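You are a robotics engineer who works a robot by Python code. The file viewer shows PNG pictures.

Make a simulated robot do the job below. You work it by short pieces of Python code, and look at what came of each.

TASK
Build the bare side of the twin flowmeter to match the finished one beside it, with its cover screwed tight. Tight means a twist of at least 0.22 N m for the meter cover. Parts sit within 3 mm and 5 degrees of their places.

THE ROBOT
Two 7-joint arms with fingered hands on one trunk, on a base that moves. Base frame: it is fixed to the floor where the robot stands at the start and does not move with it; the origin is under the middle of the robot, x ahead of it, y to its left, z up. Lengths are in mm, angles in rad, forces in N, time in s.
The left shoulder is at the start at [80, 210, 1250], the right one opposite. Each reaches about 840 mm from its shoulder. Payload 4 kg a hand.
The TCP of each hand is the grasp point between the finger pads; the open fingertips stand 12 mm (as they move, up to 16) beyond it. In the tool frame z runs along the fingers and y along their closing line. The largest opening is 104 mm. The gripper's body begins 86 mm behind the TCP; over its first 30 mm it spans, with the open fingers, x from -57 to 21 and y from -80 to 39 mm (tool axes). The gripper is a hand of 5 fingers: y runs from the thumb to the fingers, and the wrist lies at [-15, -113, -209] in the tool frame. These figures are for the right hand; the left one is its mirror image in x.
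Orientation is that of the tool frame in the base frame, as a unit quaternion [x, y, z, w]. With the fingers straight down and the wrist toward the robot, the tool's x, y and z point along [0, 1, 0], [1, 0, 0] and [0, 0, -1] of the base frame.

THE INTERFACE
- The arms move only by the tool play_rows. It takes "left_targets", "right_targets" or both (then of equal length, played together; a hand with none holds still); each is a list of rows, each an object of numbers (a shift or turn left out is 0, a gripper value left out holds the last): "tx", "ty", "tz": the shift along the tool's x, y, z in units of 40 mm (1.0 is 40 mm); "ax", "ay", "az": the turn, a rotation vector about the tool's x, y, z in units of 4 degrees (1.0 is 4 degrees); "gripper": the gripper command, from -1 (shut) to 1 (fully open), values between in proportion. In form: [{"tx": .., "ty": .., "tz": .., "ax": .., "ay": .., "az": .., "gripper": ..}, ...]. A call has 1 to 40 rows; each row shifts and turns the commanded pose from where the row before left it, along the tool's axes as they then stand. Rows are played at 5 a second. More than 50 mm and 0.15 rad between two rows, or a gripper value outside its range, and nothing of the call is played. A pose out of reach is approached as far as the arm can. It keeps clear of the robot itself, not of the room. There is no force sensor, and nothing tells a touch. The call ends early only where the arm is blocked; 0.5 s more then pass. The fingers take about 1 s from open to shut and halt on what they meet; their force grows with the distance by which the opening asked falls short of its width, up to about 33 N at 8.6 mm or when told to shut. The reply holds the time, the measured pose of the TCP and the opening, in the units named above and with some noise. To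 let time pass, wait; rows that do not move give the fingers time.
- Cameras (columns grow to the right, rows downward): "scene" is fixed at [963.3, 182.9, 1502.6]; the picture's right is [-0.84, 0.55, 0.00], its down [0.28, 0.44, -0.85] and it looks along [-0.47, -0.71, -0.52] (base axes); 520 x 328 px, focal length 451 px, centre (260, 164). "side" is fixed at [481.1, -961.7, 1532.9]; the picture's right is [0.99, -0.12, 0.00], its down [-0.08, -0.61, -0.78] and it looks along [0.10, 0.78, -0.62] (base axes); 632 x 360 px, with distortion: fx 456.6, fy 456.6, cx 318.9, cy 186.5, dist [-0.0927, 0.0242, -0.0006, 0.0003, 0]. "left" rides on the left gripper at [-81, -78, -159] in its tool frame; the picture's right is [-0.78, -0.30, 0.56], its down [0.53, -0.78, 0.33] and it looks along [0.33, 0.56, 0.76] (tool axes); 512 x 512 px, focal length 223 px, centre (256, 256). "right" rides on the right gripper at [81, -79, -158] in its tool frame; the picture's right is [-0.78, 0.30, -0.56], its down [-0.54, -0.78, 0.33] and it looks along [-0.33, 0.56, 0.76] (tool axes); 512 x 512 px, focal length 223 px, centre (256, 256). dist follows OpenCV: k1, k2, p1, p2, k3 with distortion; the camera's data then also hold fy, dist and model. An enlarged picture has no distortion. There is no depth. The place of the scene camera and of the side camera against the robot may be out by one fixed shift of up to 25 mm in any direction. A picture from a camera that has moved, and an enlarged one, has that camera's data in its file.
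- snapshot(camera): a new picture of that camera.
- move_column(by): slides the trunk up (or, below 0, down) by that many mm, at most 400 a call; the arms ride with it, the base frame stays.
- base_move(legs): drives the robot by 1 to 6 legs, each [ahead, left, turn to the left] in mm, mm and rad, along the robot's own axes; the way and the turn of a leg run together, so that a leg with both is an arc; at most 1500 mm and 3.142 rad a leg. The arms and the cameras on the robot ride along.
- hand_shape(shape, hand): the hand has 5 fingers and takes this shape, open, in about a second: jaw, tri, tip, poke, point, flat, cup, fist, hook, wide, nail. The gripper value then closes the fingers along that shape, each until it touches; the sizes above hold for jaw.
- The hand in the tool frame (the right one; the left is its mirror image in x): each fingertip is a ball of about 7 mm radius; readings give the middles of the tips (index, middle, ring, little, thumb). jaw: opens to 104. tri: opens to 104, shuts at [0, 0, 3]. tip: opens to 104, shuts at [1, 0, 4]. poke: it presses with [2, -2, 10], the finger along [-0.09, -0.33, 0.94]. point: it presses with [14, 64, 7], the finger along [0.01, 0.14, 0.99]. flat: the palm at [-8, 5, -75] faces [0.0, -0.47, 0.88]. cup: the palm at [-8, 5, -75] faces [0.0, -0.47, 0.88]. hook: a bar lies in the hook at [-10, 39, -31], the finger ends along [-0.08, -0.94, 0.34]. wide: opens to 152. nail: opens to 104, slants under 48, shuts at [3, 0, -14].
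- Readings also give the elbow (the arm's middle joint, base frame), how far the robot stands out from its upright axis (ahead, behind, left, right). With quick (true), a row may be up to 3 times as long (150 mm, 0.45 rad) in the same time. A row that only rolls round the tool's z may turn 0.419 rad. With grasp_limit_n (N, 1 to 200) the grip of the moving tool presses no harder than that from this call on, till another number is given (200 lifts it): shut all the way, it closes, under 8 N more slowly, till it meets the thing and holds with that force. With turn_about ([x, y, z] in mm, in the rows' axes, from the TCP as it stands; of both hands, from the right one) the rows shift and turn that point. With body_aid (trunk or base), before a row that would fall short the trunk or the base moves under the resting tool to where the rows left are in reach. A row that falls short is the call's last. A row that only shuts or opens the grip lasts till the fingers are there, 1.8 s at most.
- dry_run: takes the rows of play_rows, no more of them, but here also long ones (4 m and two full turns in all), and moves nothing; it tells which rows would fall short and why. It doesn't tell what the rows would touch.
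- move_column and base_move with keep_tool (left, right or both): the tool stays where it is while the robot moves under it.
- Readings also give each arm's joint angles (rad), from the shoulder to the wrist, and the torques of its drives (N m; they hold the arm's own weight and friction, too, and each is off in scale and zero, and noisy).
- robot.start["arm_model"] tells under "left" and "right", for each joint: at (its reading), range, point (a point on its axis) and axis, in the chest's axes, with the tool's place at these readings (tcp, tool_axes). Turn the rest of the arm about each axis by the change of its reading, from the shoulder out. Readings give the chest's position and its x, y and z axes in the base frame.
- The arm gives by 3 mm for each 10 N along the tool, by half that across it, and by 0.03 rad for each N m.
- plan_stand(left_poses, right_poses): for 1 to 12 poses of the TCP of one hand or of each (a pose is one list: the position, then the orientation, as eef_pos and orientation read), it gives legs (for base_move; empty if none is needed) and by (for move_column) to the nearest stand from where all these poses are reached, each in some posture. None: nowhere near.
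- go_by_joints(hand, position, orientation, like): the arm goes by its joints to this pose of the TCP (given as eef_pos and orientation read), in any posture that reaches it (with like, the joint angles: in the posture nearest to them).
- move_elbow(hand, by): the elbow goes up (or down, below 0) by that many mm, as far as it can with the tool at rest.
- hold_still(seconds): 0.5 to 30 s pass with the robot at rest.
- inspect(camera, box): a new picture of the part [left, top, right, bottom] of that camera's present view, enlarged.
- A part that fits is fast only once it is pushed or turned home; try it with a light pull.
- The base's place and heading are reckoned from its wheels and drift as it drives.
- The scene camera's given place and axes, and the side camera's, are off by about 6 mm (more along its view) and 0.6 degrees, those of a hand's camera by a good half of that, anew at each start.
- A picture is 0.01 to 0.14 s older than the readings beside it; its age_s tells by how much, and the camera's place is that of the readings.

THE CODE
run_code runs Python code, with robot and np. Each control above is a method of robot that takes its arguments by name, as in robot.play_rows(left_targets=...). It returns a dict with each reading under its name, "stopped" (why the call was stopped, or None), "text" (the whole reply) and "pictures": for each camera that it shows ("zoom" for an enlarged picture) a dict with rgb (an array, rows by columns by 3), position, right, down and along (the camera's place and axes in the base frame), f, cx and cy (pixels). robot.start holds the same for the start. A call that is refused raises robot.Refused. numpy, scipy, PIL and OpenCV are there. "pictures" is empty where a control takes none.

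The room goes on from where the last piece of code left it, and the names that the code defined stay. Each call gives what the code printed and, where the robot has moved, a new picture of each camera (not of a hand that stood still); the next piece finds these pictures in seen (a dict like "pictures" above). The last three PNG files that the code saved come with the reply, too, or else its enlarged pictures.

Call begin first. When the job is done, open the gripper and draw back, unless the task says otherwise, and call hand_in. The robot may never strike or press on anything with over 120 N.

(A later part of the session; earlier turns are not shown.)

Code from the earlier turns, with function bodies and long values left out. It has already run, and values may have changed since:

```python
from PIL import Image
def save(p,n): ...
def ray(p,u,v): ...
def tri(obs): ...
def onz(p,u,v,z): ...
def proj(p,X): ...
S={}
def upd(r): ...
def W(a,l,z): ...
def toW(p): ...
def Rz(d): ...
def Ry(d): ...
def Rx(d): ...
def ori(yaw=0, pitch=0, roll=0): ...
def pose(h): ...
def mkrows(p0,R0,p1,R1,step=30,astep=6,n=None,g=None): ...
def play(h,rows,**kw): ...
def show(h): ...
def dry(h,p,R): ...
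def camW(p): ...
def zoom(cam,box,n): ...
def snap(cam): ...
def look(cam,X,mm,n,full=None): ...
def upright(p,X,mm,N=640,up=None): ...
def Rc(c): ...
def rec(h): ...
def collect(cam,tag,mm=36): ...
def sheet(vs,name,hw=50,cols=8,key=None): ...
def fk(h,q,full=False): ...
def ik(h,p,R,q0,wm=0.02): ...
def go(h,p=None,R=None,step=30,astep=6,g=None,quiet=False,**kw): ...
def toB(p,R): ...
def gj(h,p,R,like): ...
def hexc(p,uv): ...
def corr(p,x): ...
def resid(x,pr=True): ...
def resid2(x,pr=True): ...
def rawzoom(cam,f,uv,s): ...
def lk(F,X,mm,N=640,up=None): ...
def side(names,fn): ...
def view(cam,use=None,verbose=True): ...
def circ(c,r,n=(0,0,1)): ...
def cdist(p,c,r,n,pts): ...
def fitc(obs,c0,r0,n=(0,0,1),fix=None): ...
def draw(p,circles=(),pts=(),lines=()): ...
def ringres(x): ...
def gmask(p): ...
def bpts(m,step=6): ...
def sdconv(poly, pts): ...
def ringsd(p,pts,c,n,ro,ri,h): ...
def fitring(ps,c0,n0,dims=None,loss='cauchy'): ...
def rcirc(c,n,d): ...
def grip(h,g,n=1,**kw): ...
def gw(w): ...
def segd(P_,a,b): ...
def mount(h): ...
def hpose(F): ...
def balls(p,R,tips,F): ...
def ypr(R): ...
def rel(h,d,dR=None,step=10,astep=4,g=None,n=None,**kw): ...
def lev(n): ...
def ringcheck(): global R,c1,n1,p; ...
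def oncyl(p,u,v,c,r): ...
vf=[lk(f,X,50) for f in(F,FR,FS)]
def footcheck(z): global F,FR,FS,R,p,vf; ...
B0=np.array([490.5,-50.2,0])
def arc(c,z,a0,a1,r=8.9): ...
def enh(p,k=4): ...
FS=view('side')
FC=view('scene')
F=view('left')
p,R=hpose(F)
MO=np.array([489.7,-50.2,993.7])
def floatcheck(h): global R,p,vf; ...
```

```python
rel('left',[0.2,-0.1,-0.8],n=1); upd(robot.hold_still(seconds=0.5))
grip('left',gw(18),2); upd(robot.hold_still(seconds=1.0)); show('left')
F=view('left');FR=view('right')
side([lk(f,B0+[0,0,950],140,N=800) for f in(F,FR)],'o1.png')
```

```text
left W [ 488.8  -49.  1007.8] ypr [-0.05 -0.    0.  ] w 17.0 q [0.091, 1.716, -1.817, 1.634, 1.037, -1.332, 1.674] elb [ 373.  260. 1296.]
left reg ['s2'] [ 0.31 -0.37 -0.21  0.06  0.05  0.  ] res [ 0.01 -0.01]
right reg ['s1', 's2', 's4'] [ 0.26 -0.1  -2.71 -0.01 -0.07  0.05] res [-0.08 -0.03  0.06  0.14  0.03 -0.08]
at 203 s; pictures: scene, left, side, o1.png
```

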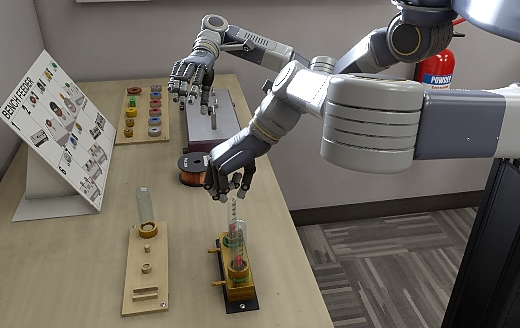

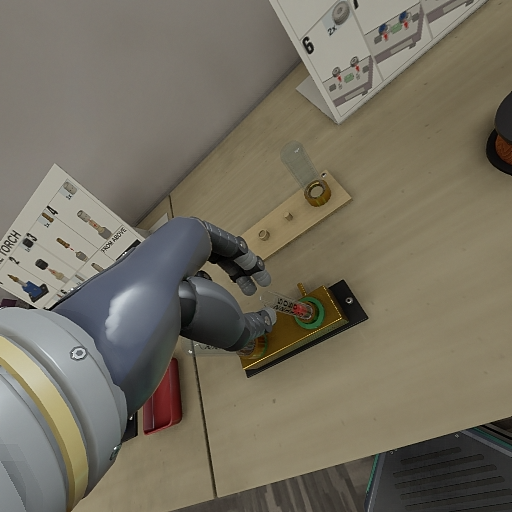

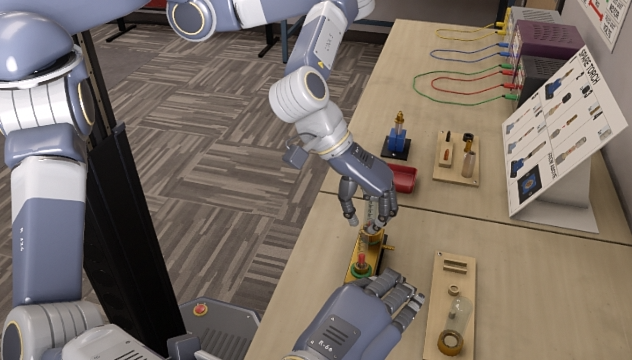

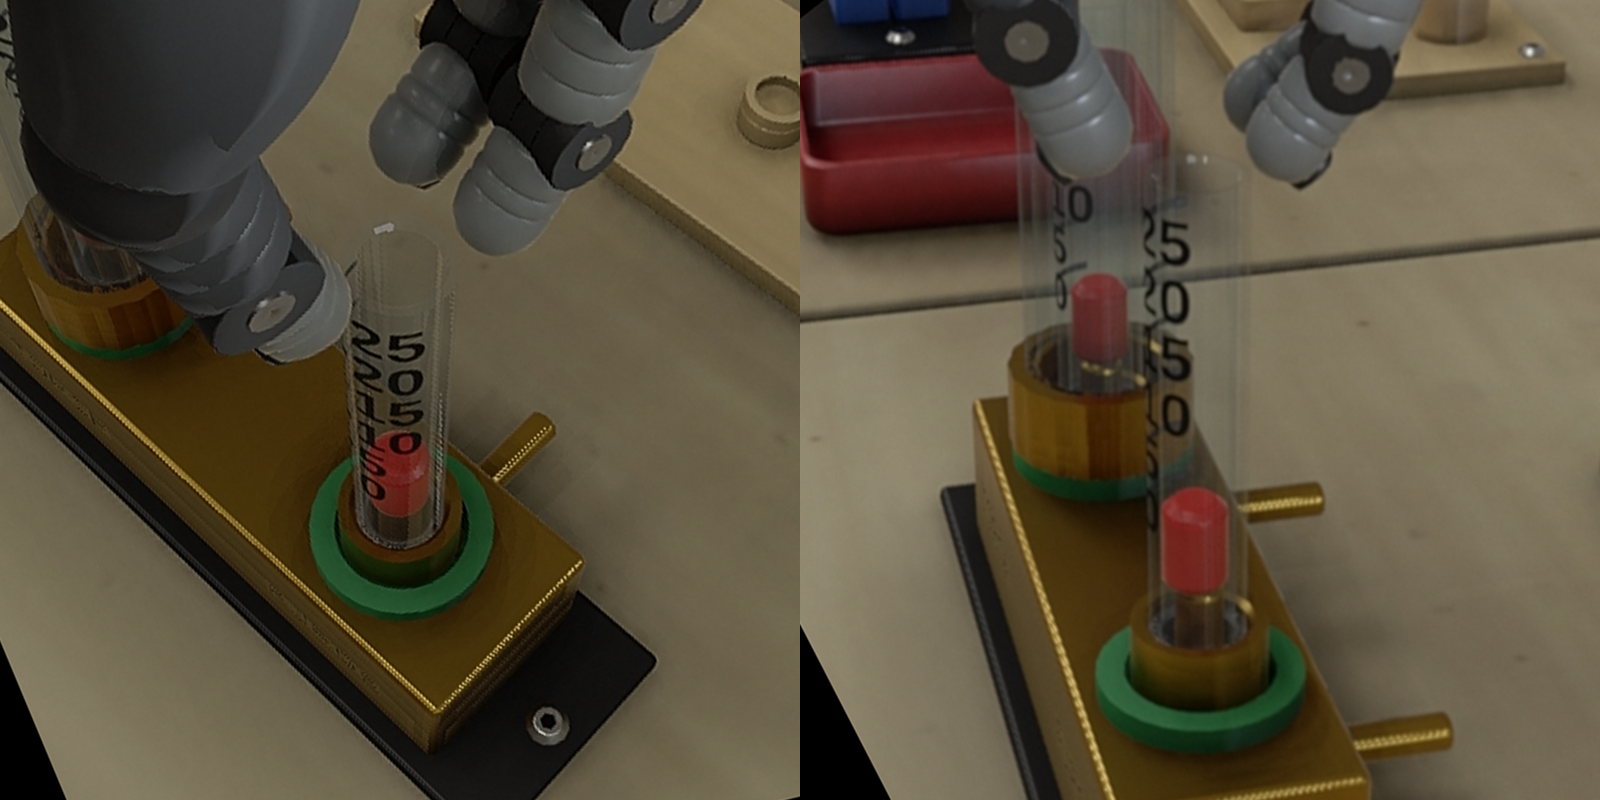

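```python
rel('left',[0,0,60],step=12)
go('right',[520,-370,1075],ori(70,35))
CV=np.array([661.7,-142.3,0])
go('left',[600,-100,1060],ori(-10,0),g=gw(56),step=20)
go('left',[661.5,-142.3,1040],ori(-15,0),step=15)
go('left',[661.5,-142.3,1000],ori(-15,0),step=10); upd(robot.hold_still(seconds=0.5))
F=view('left'); p,R=hpose(F); print(p.round(1),ypr(R))
X=CV+[0,0,915]
vs=[lk(F,X,150),lk(view('right'),X,150),lk(view('scene'),X,150)]
side([draw(x,[(CV+[0,0,857.3],19.5),(CV+[0,0,877],19.5),(CV+[0,0,963.6],16)]) for x in vs],'o1.png')
```

```text
right W [ 517.5 -370.  1075.1] ypr [6.973e+01 3.476e+01 1.000e-02] w 103.7 q [1.044, 1.089, -0.668, 0.876, 1.895, -1.805, -1.396] elb [ 202. -438. 1097.]
left W [ 600.4  -99.3 1060.9] ypr [-10.02   0.1   -0.05] w 55.9 q [-0.056, 1.71, -1.71, 1.089, 1.192, -1.162, 1.089] elb [ 375.  214. 1296.]
left W [ 662.1 -144.4 1038.8] ypr [-14.53   0.15   0.31] w 55.9 q [-0.307, 1.602, -1.679, 0.557, 1.26, -1.025, 0.724] elb [ 373.  142. 1262.]
left W [ 661.1 -140.6 1000.1] ypr [-15.04  -0.1    0.05] w 55.9 q [-0.291, 1.532, -1.682, 0.576, 1.216, -0.963, 0.752] elb [ 371.  143. 1237.]
left reg ['s1', 's2', 's4'] [-0.37  0.13 -0.2  -0.06 -0.07 -0.02] res [ 0.01  0.09  0.03 -0.06 -0.06 -0.01]
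[ 661.2 -141.7 1000.1] [-15.16  -0.15   0.03]
right reg ['s1', 's2', 's4'] [ 0.4   0.89 -1.31  0.   -0.08  0.  ] res [-0.1  -0.13  0.04  0.23  0.05  0.  ]
scene no screws
at 211 s; pictures: scene, right, left, side, o1.png
```

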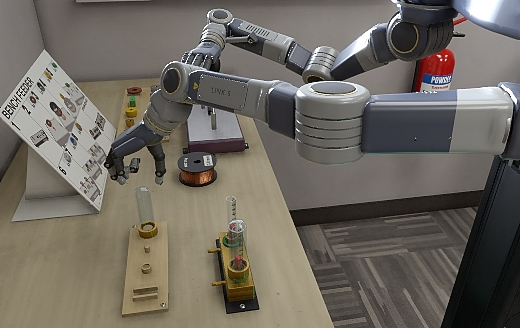

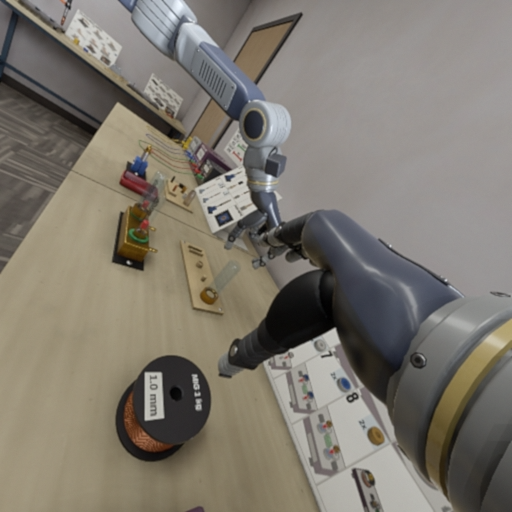

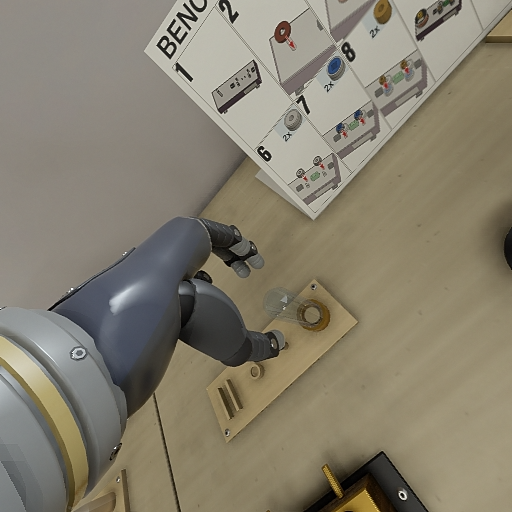

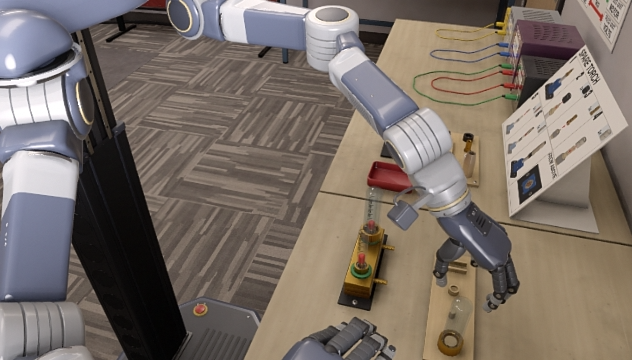

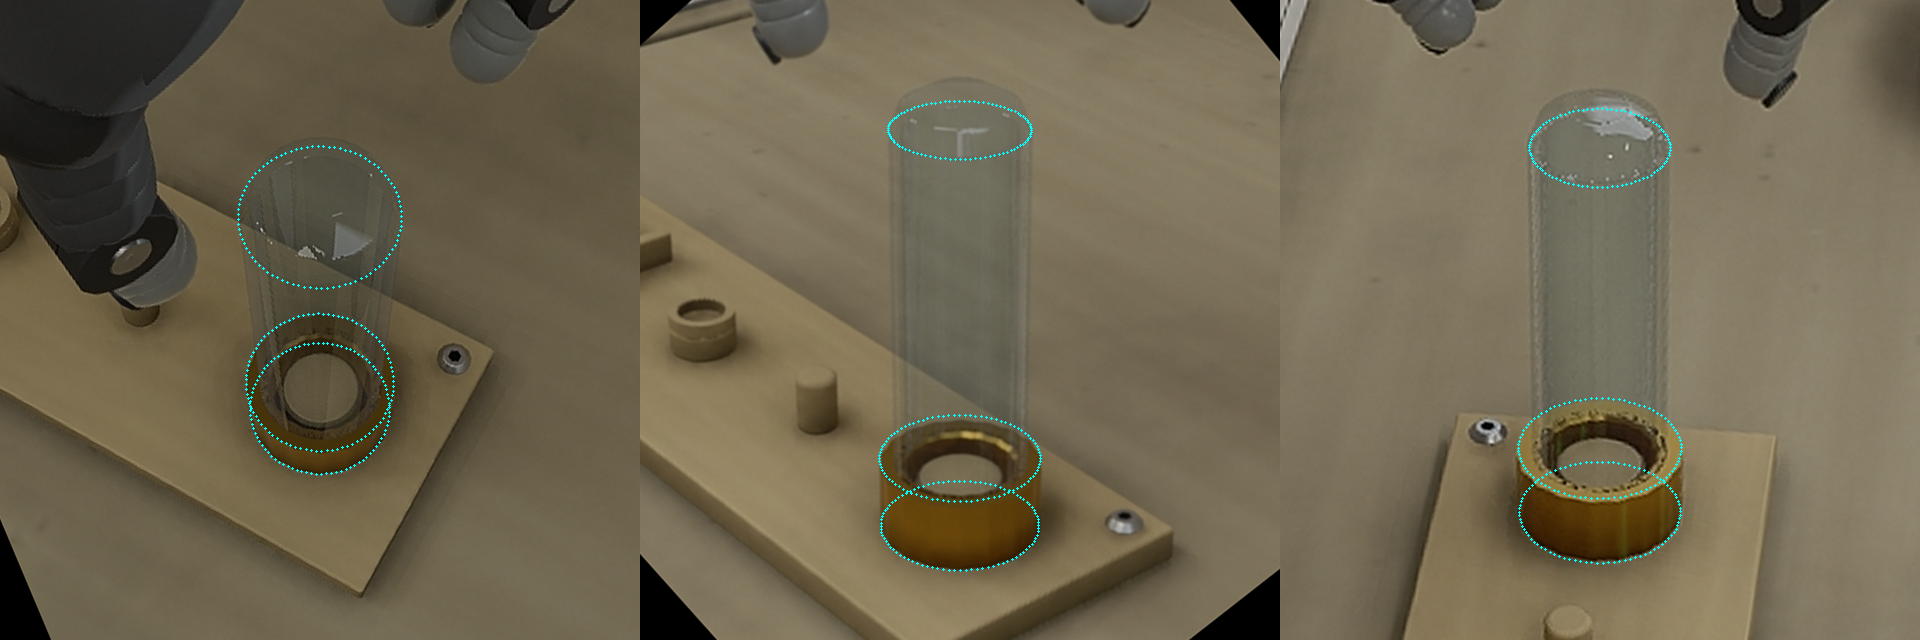

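```python
tgt=np.array([661.3,-142.2,955])
rel('left',tgt-p,step=8); upd(robot.hold_still(seconds=0.5))
F=view('left'); p,R=hpose(F); print(p.round(1),ypr(R))
if np.linalg.norm((tgt-p)[:2])>0.7: rel('left',np.r_[(tgt-p)[:2],0],n=2)
grip('left',gw(40),2)
grip('left',-1,1,grasp_limit_n=7); upd(robot.hold_still(seconds=0.7)); grip('left',-1,2,grasp_limit_n=12); show('left'); print(S['left_fingertips'])
vs=[lk(view(c,verbose=False),X,150) for c in('left','right','scene')]
side([draw(x,[(CV+[0,0,857.3],19.5),(CV+[0,0,963.6],16)]) for x in vs],'o1.png')
rel('left',[0,0,28],step=4); upd(robot.hold_still(seconds=0.7)); show('left'); print(S['left_fingertips'])
vs=[lk(view(c,verbose=False),X+[0,0,28],150) for c in('left','right','scene')]
side([draw(x,[(CV+[0,0,857.3+28],19.5),(CV+[0,0,963.6+28],16)]) for x in vs],'o2.png')
```

```text
left reg ['s1', 's2'] [ 0.43 -0.82 -1.24  0.    0.02 -0.04] res [-0.    0.03  0.02 -0.05]
[ 660.4 -142.6  955. ] [-15.64  -0.15   0.08]
left W [ 660.6 -141.6  955.3] ypr [-1.566e+01 -2.600e-01 -1.000e-02] w 25.6 q [-0.321, 1.463, -1.73, 0.517, 1.225, -0.876, 0.752] elb [ 371.  135. 1221.]
[[-8.6, 19.5, 4.5], [9.2, 19.9, 3.8], [24.4, -4.8, -64.7], [37.1, -6.1, -69.6], [0.6, -20.6, 2.7]]
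left W [ 660.8 -140.6  981.3] ypr [-1.566e+01 -2.600e-01 -1.000e-02] w 23.3 q [-0.304, 1.504, -1.703, 0.55, 1.227, -0.927, 0.744] elb [ 373.  142. 1233.]
[[-9.3, 18.9, 4.2], [8.0, 20.5, 4.2], [24.5, -4.3, -65.9], [36.9, -6.5, -71.4], [0.6, -20.6, 2.7]]
at 221 s; pictures: scene, left, side, o1.png, o2.png
```

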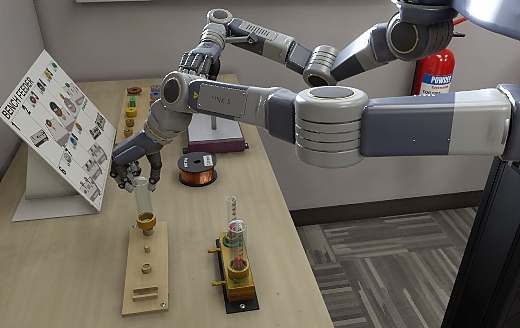

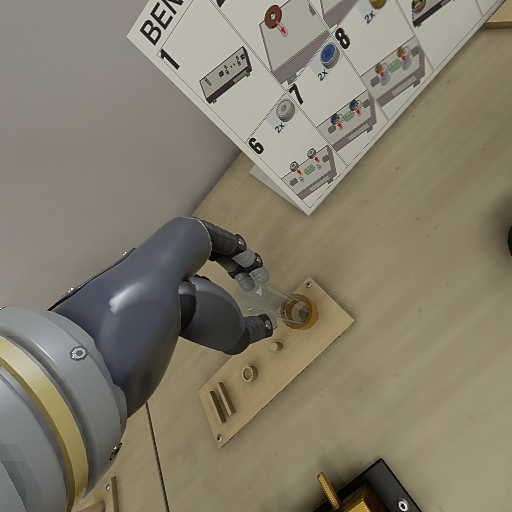

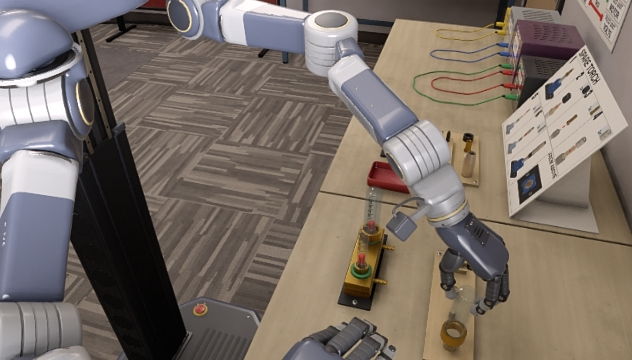

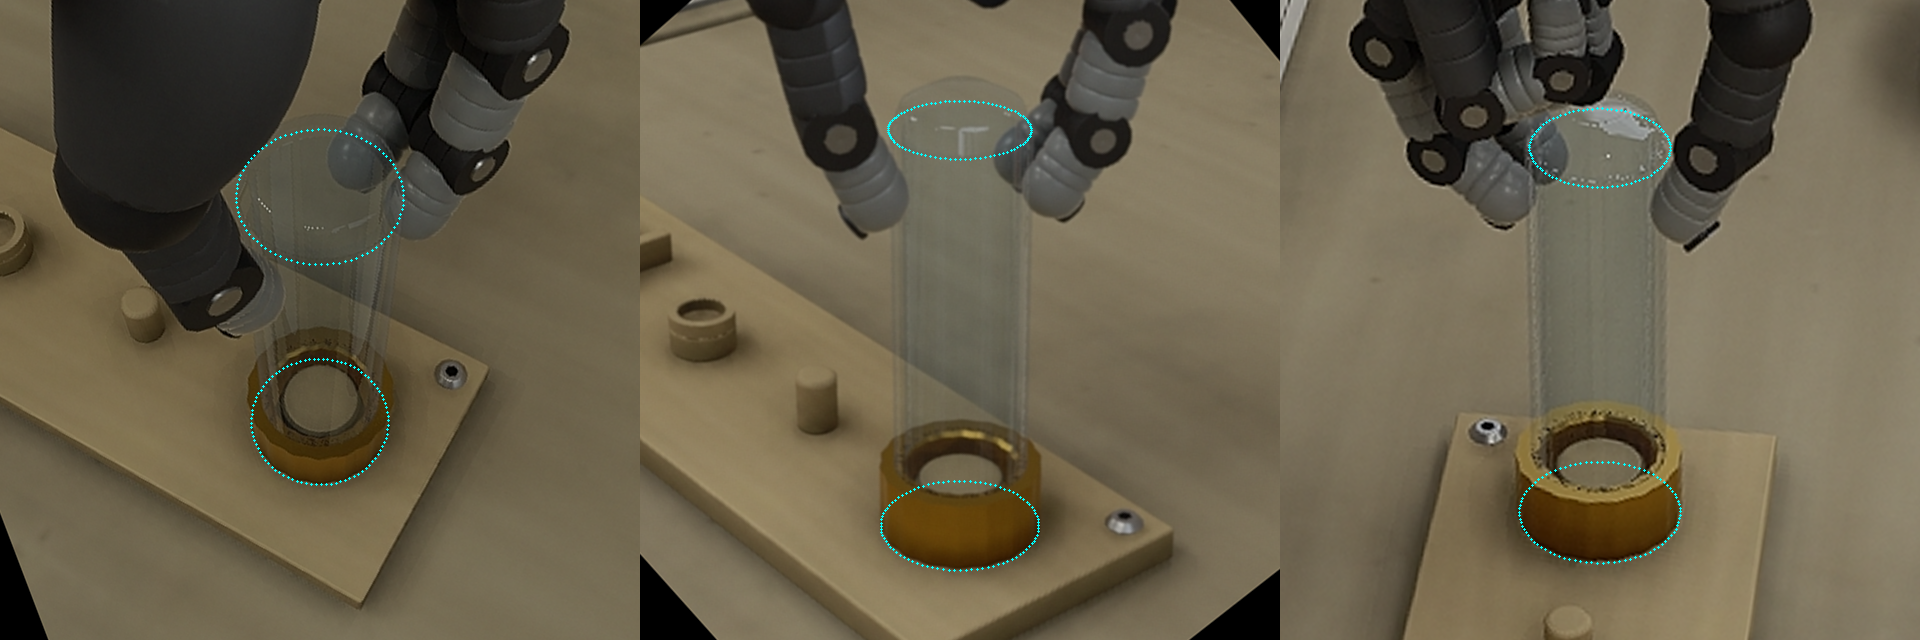

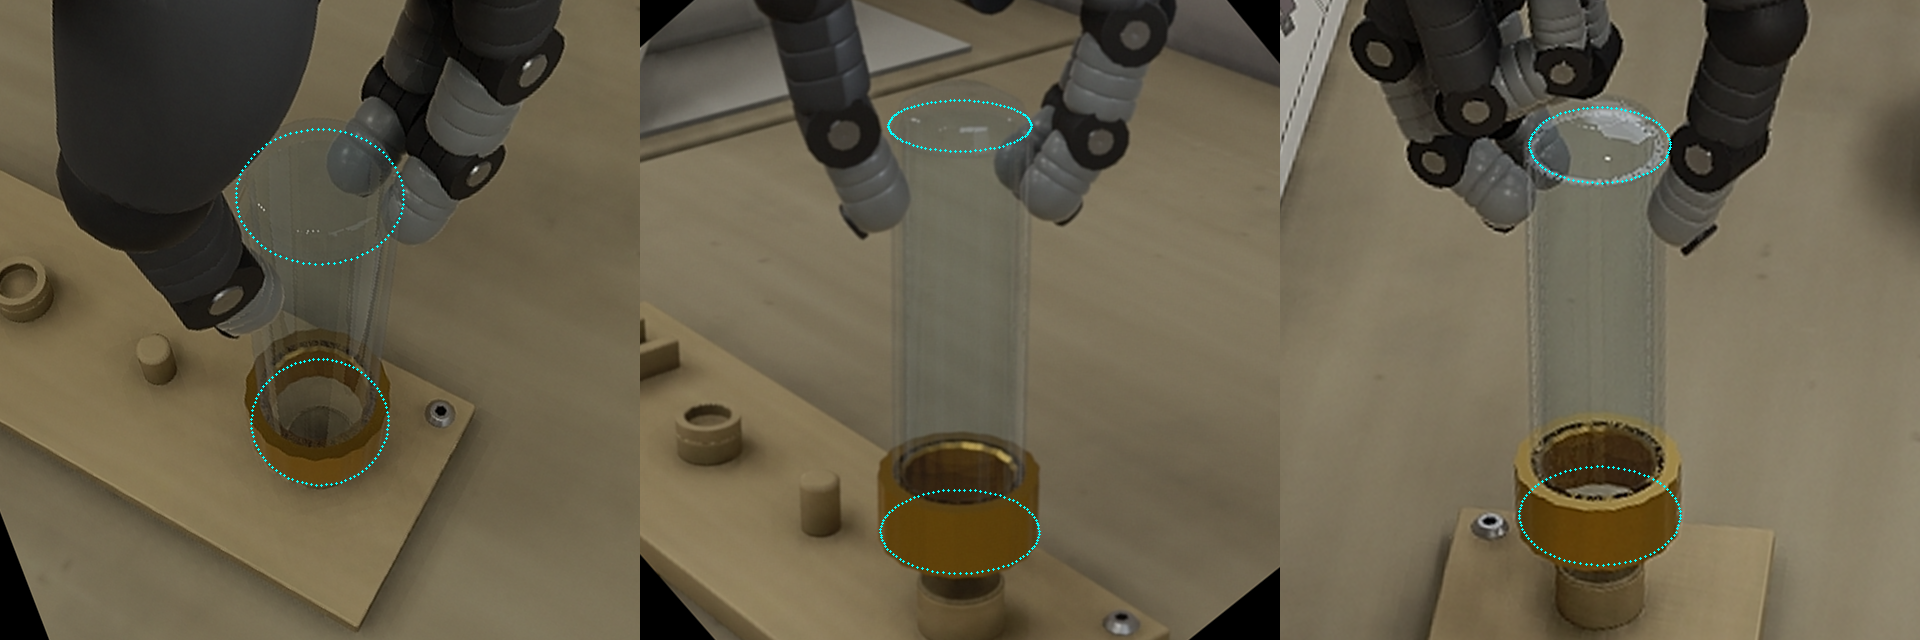

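```python
go('left',[655,-135,1060],ori(-15,0),step=12)
go('left',[600,-100,1120],ori(-5,0),step=15,astep=3)
go('left',[490.5,-50.2,1120],ori(15,0),step=12,astep=3)
go('right',[540,-320,1075],ori(70,35))
go('left',[490.5,-50.2,1100],ori(15,0),step=6); upd(robot.hold_still(seconds=0.7))
def covercheck(zb,mm=150,zc=None):
    global vs,p,R,F,FR,FS,FC
    F=view('left',verbose=False); p,R=hpose(F); print('hand',p.round(1),ypr(R),'w',S['left_width'],'tq',S['left_joint torques'])
    FR=view('right',verbose=False);FC=view('scene',verbose=False);FS=view('side',verbose=False)
    vs=[lk(f,B0+[0,0,zb+45 if zc is None else zc],mm) for f in(F,FR,FC)]
    side([draw(x,[(B0+[0,0,zb],19.5),(B0+[0,0,zb+106.3],16),(B0+[0,0,zb+19.5],19.5)]) for x in vs],'o1.png')
covercheck(1001.5)
```

```text
left W [ 653.9 -135.4 1060.7] ypr [-15.14  -0.16   0.2 ] w 23.0 q [-0.251, 1.635, -1.651, 0.651, 1.255, -1.068, 0.742] elb [ 373.  156. 1278.]
left W [ 601.5  -98.1 1120.2] ypr [-4.63  0.18 -0.37] w 22.9 q [-0.082, 1.794, -1.646, 1.045, 1.23, -1.293, 1.112] elb [ 373.  209. 1324.]
left W [ 489.9  -52.3 1120.5] ypr [14.86 -0.25  0.06] w 22.9 q [0.01, 1.888, -1.63, 1.504, 1.253, -1.637, 1.724] elb [ 365.  235. 1347.]
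right W [ 541.5 -321.5 1075.3] ypr [69.98 35.03 -0.1 ] w 103.7 q [0.981, 1.045, -0.693, 0.967, 1.888, -1.693, -1.337] elb [ 213. -425. 1090.]
left W [ 490.9  -50.8 1099.5] ypr [15.43  0.1  -0.24] w 22.9 q [0.01, 1.848, -1.658, 1.525, 1.213, -1.621, 1.766] elb [ 366.  236. 1333.]
hand [ 491.   -50.6 1100.7] [15.3   0.13 -0.12] w 22.9 tq [-0.38, 13.37, 5.86, -1.35, -0.97, -0.22, 0.14]
at 230 s; pictures: scene, right, left, side, o1.png
```

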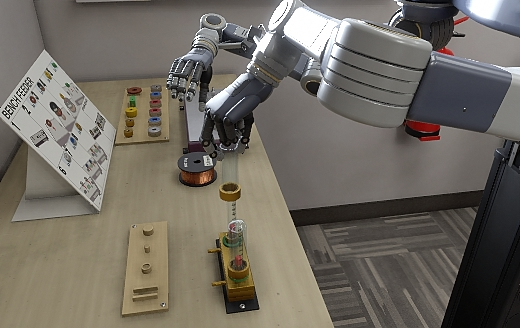

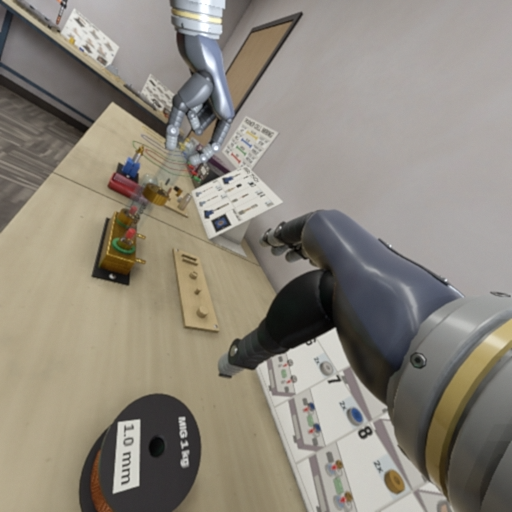

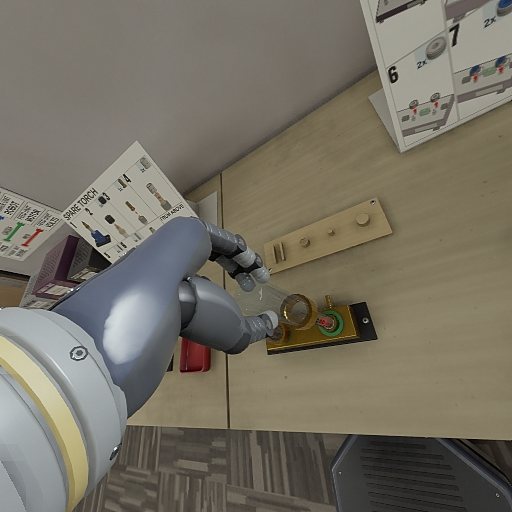

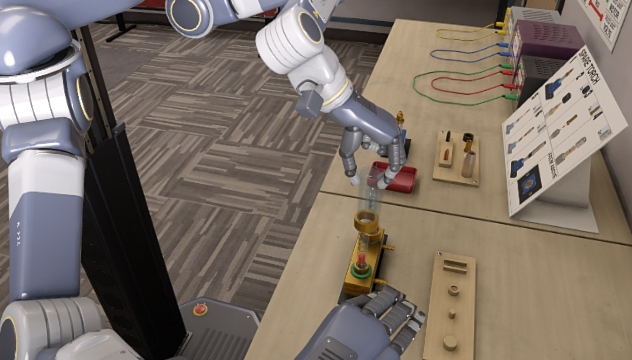

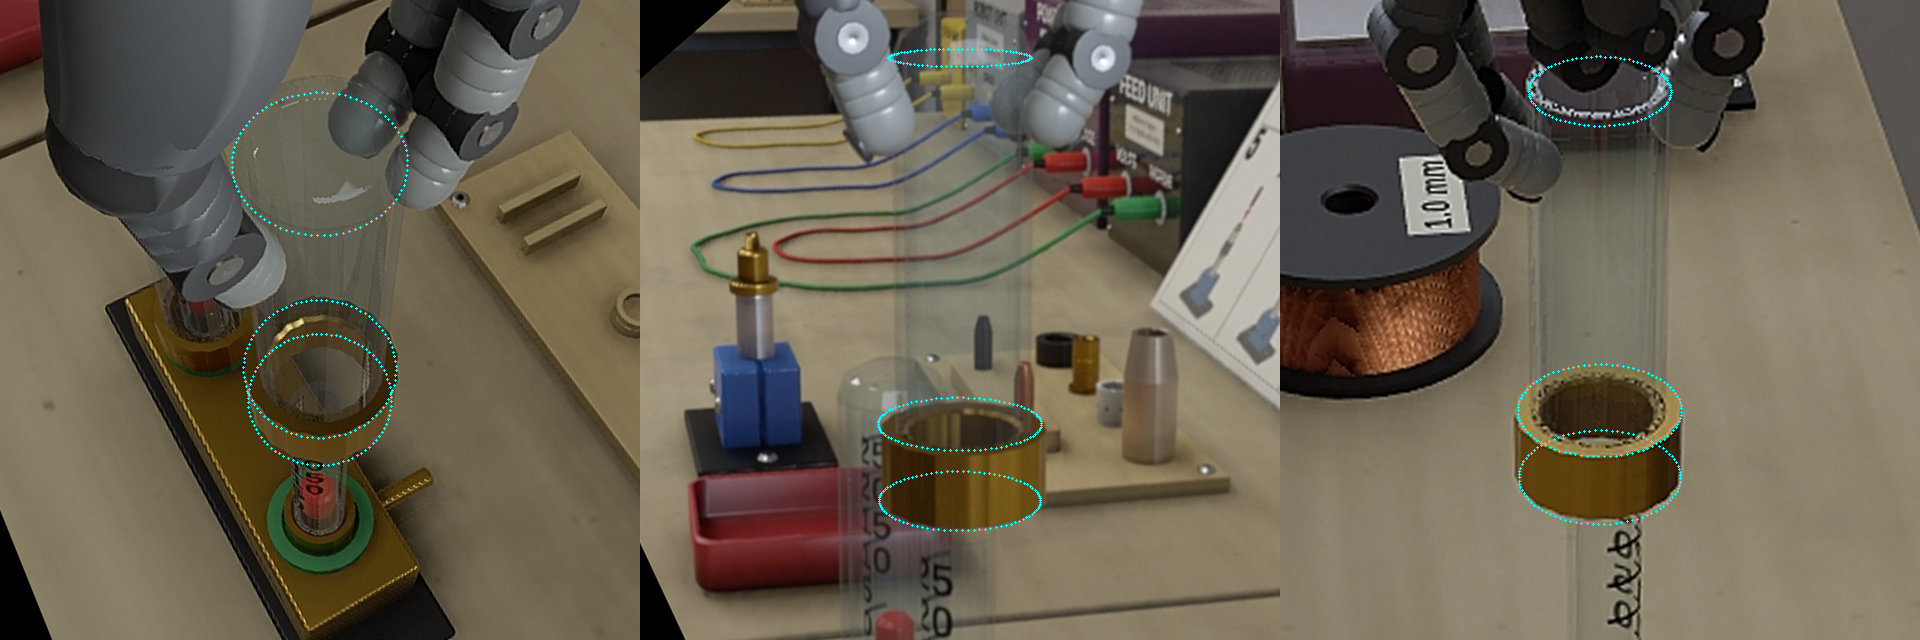

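```python
go('left',[490.2,-50.2,1102],ori(-20,0),astep=3); upd(robot.hold_still(seconds=0.5)); covercheck(1003)
d=np.array([490.3,-50.2,1060])-p; print(d)
if np.linalg.norm(d[:2])<3:
    rel('left',[d[0],d[1],0],n=2); rel('left',[0,0,d[2]],step=5); upd(robot.hold_still(seconds=0.5)); covercheck(961.5)
```

```text
left W [ 491.6  -49.6 1102.7] ypr [-20.17  -0.12   0.3 ] w 22.9 q [0.25, 1.827, -1.58, 1.662, 1.237, -1.244, 1.161] elb [ 353.  303. 1328.]
hand [ 491.   -49.8 1104.1] [-20.03  -0.17   0.14] w 22.9 tq [-0.23, 12.29, 6.56, -1.18, -0.83, 0.31, 0.13]
[ -0.68013667  -0.39852174 -44.12306363]
hand [ 489.4  -50.1 1059.2] [-20.11  -0.16   0.18] w 23.8 tq [-0.4, 12.35, 6.38, -0.81, -0.78, 0.32, 0.07]
at 237 s; pictures: scene, left, side, o1.png
```

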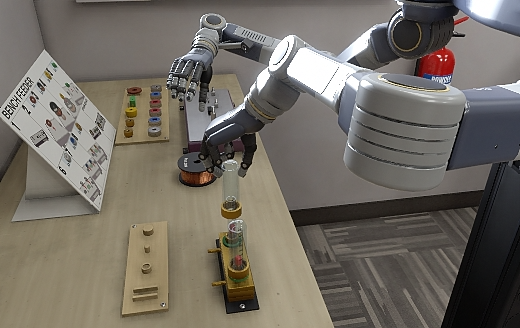

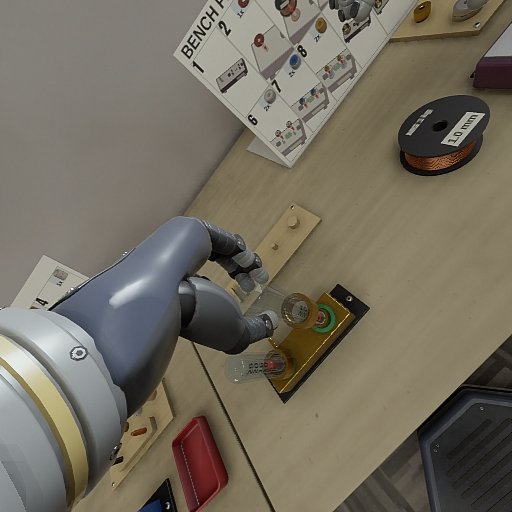

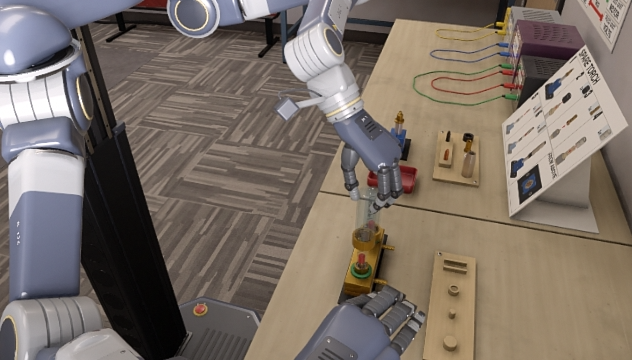

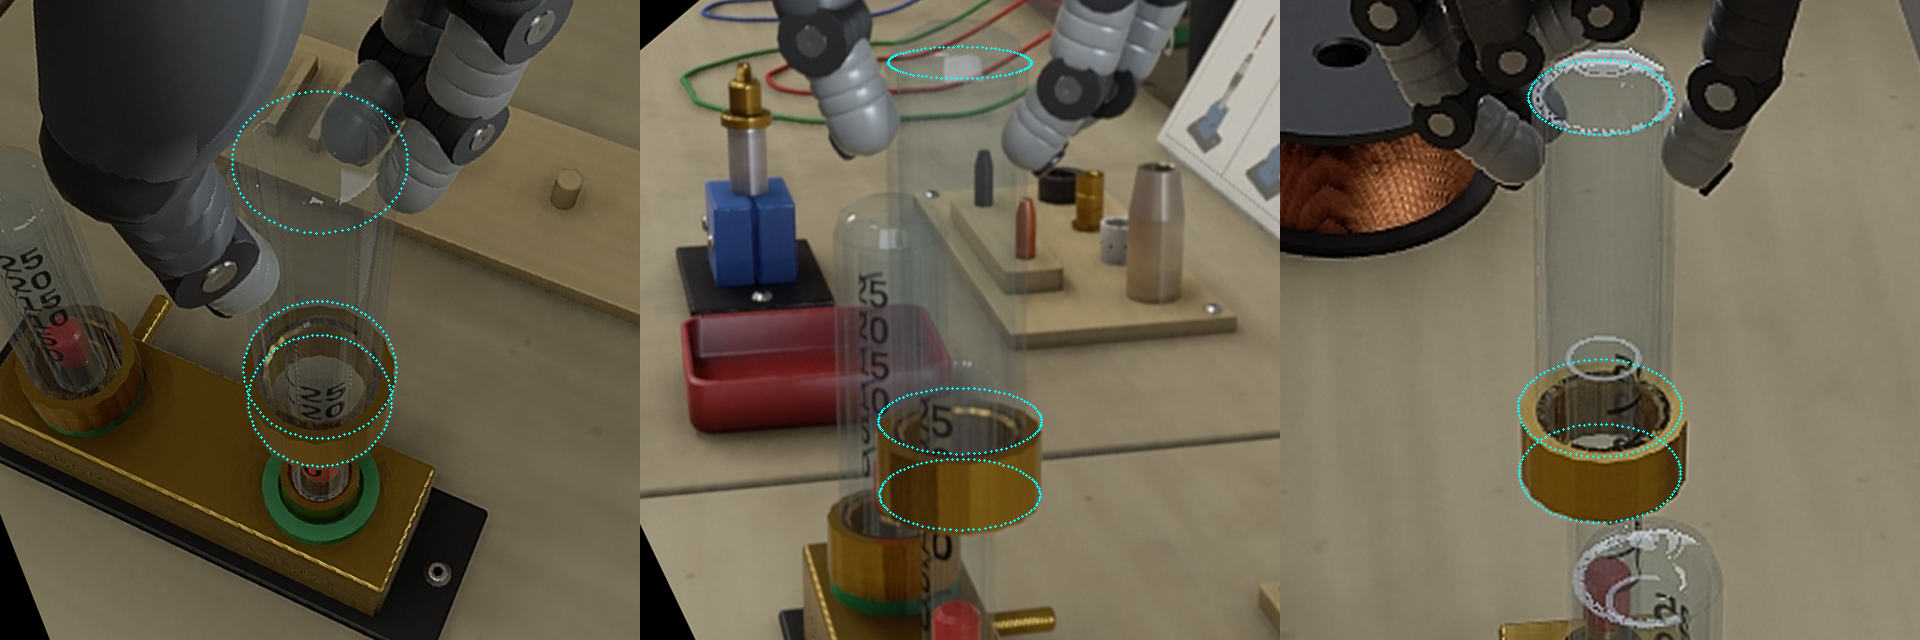

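```python
rel('left',[0.5,0,-52],step=5); upd(robot.hold_still(seconds=0.7))
def nutcheck(zb):
    global vs,p,R,F,FR,FS,FC
    F=view('left',verbose=False); p,R=hpose(F); print('hand',p.round(1),ypr(R),'w',S['left_width'],'tq',S['left_joint torques'])
    FR=view('right',verbose=False);FS=view('side',verbose=False)
    vs=[lk(f,B0+[0,0,908],66) for f in(F,FR,FS)]
    side([draw(x,[(B0+[0,0,zb],19.5),(B0+[0,0,zb+19.5],19.5),(B0+[0,0,888.6],19.2)]) for x in vs],'o1.png')
nutcheck(908.5)
```

```text
hand [ 491.4  -50.5 1007.6] [-20.1   -0.15   0.22] w 23.4 tq [-0.3, 12.69, 6.43, -0.05, -0.81, 0.22, 0.09]
at 241 s; pictures: scene, left, side, o1.png
```

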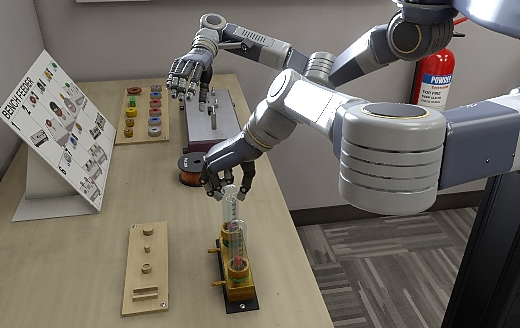

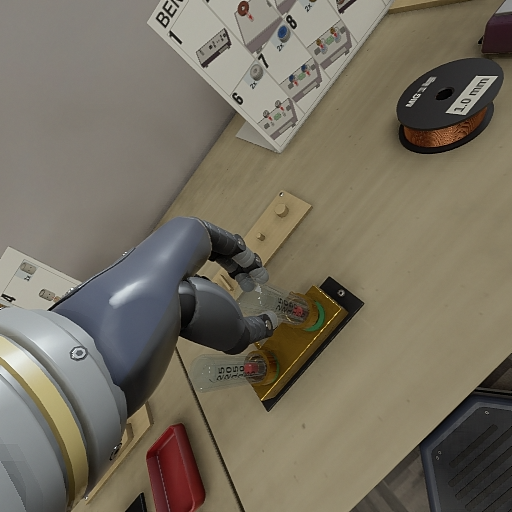

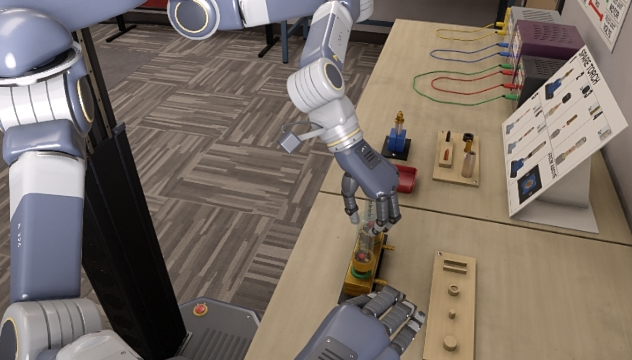

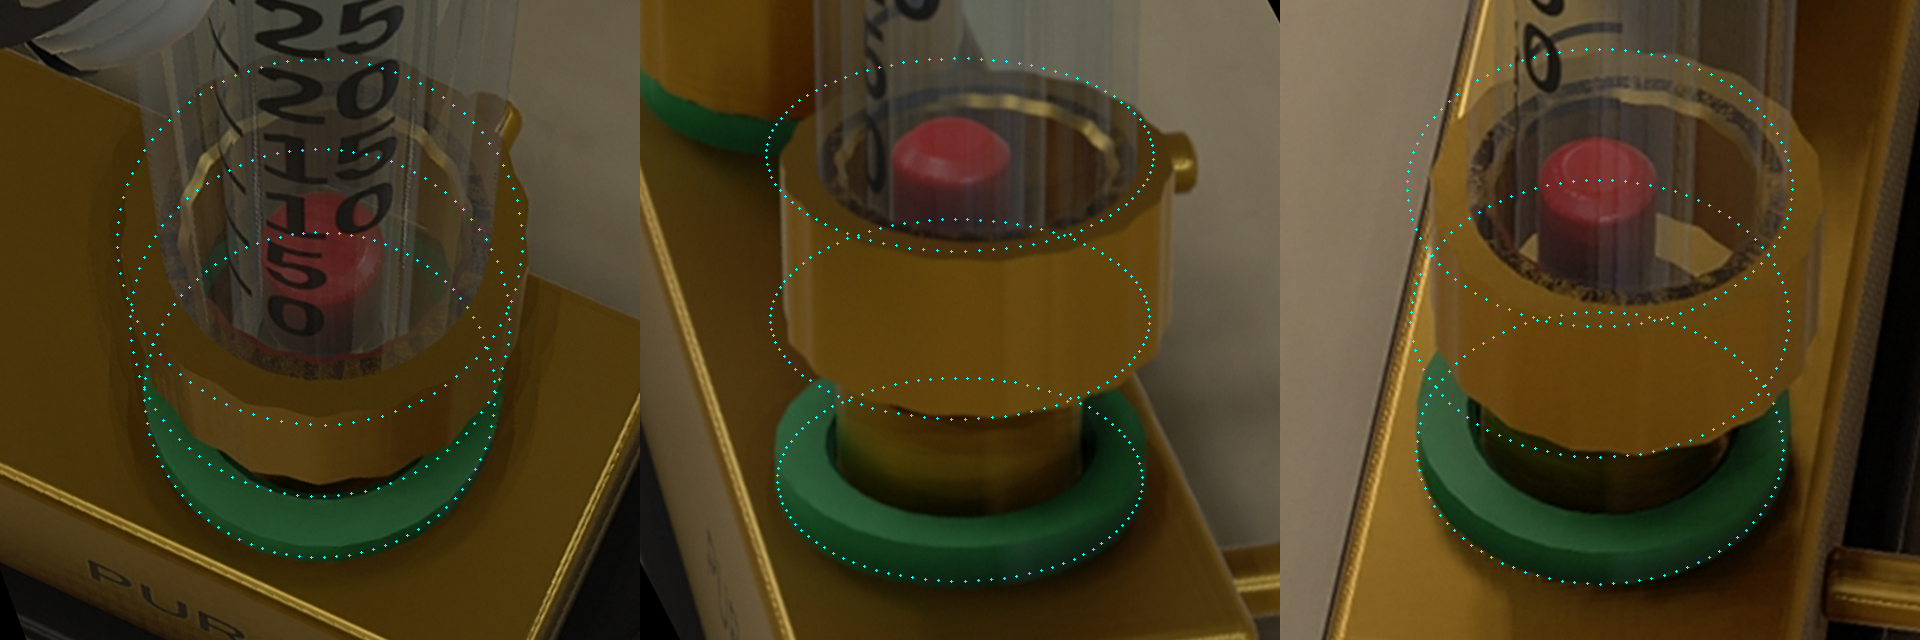

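```python
rel('left',[-1.0,0,-1],dR=Ry(0.55),n=2); rel('left',[0,0,-1.5],n=1); upd(robot.hold_still(seconds=0.7)); nutcheck(906)
```

```text
hand [ 490.8  -51.4 1005.3] [-20.07  -0.78   0.14] w 23.4 tq [-0.23, 12.65, 6.36, -0.32, -0.77, 0.25, 0.09]
at 243 s; pictures: scene, side, o1.png
```

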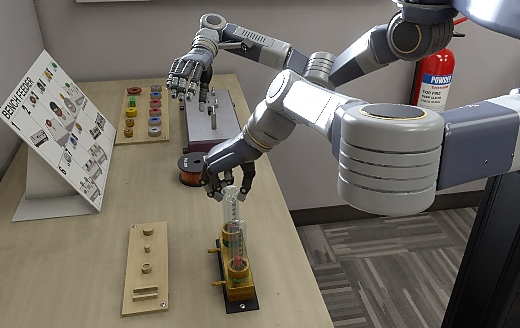

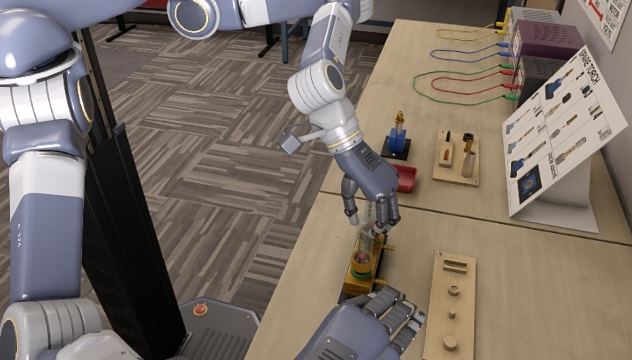

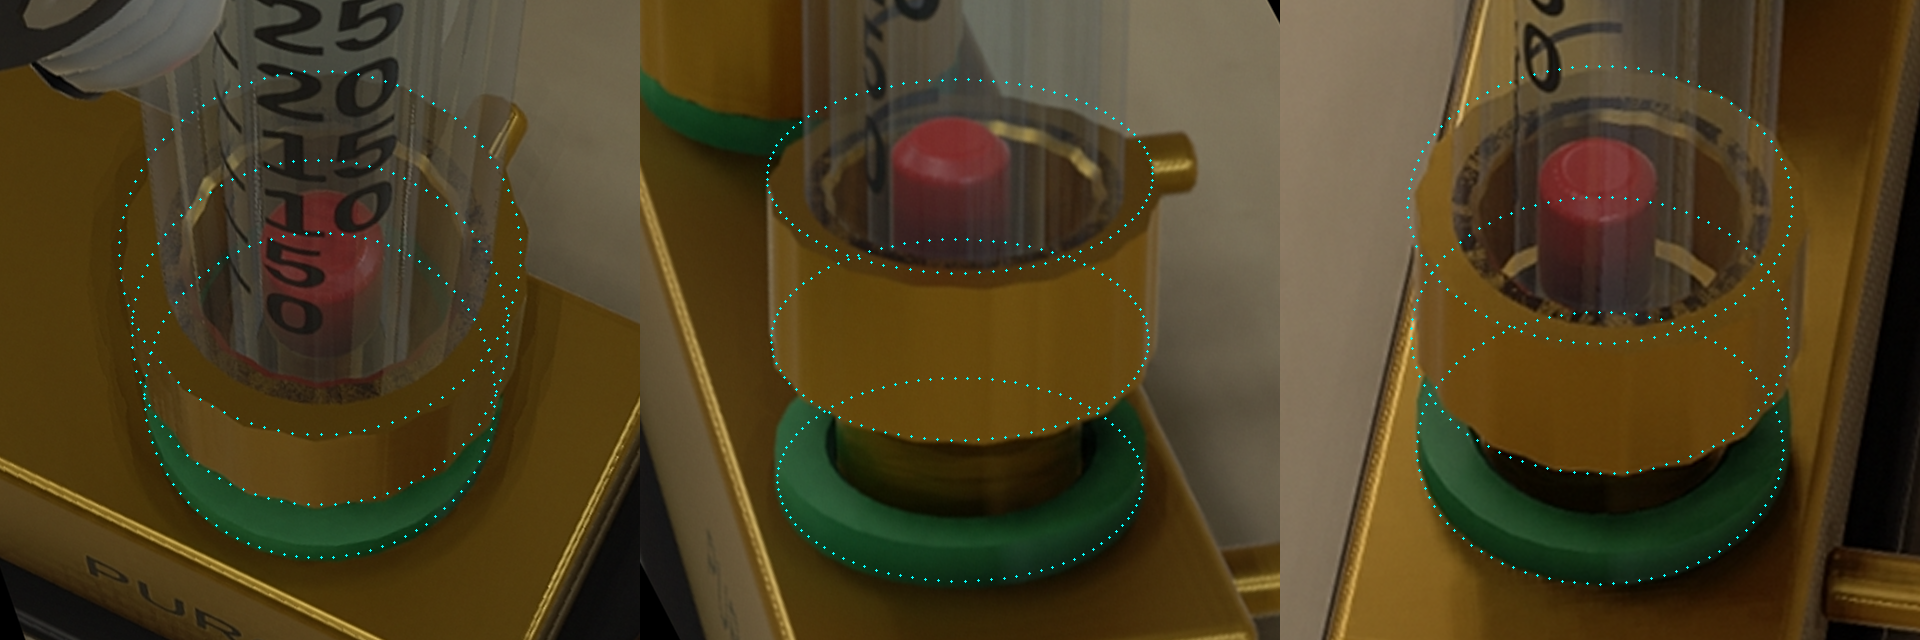

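```python
rel('left',[-0.4,0.5,-0.7],n=1); rel('left',[0,0,-5.3],n=4); upd(robot.hold_still(seconds=0.7)); nutcheck(900)
```

```text
hand [489.8 -50.5 999.6] [-20.09  -0.7    0.15] w 23.4 tq [-0.21, 12.76, 6.77, 0.26, -0.75, 0.22, 0.06]
at 245 s; pictures: scene, left, side, o1.png
```

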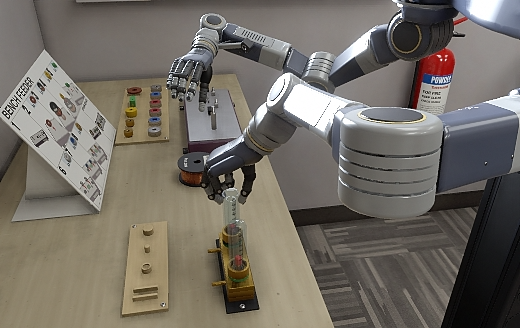

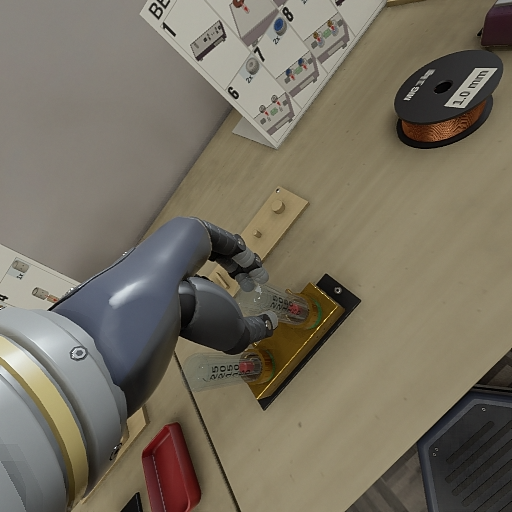

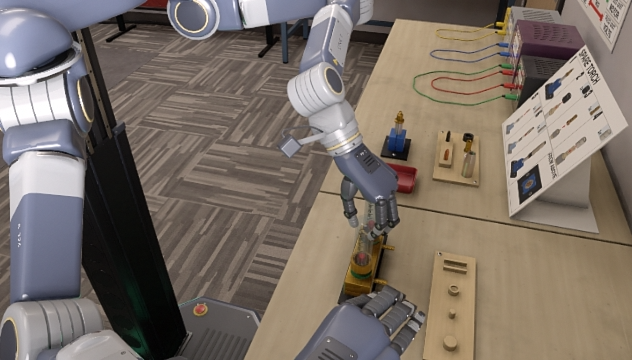

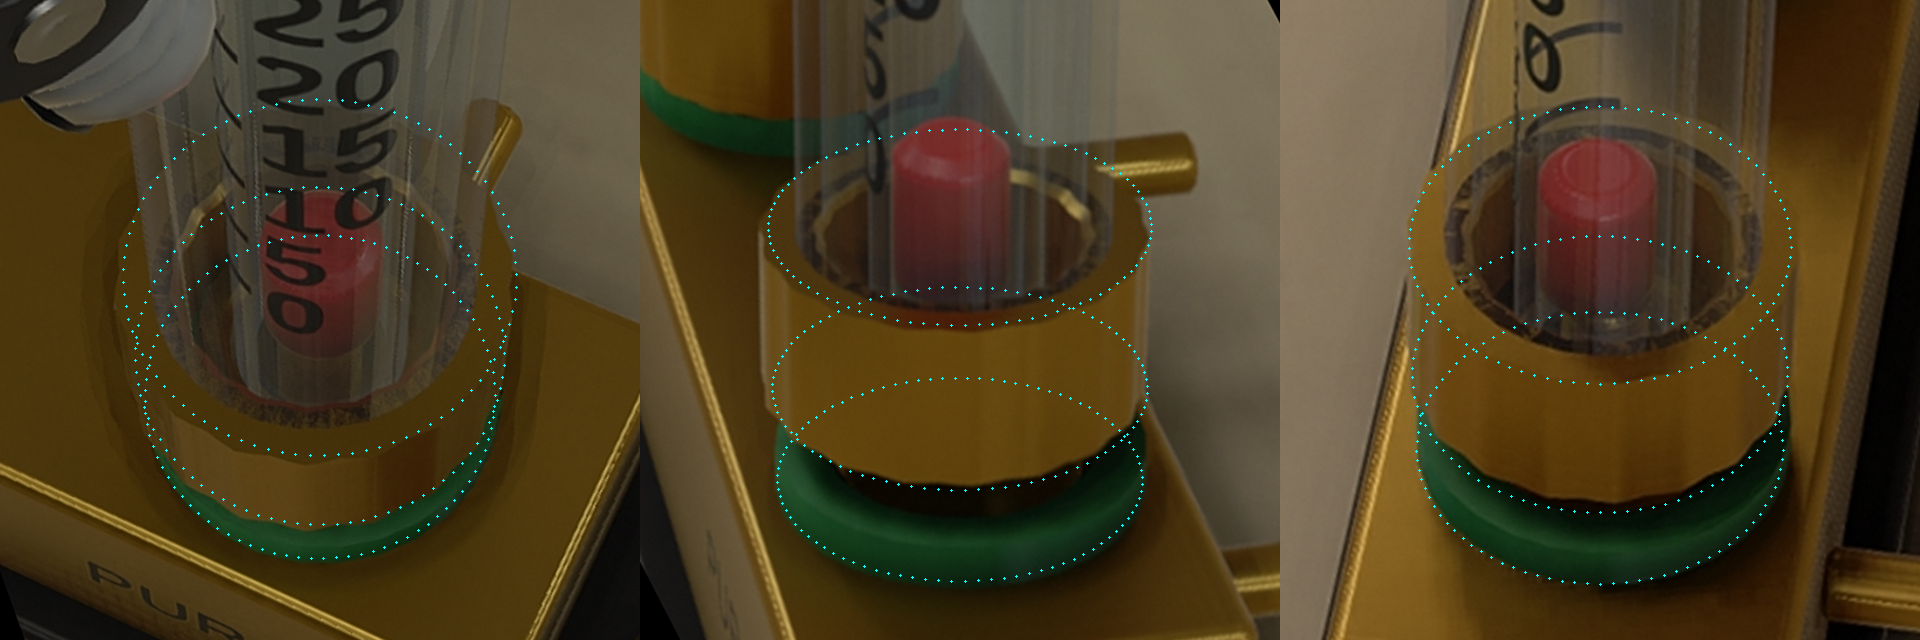

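```python
rel('left',[0.3,0,-4],n=3); upd(robot.hold_still(seconds=0.7)); nutcheck(896.5)
```

```text
hand [490.  -51.6 995.2] [-19.98  -0.62   0.09] w 24.4 tq [0.28, 12.36, 6.18, -0.53, -0.94, 0.07, 0.04]
at 246 s; pictures: scene, left, side, o1.png
```

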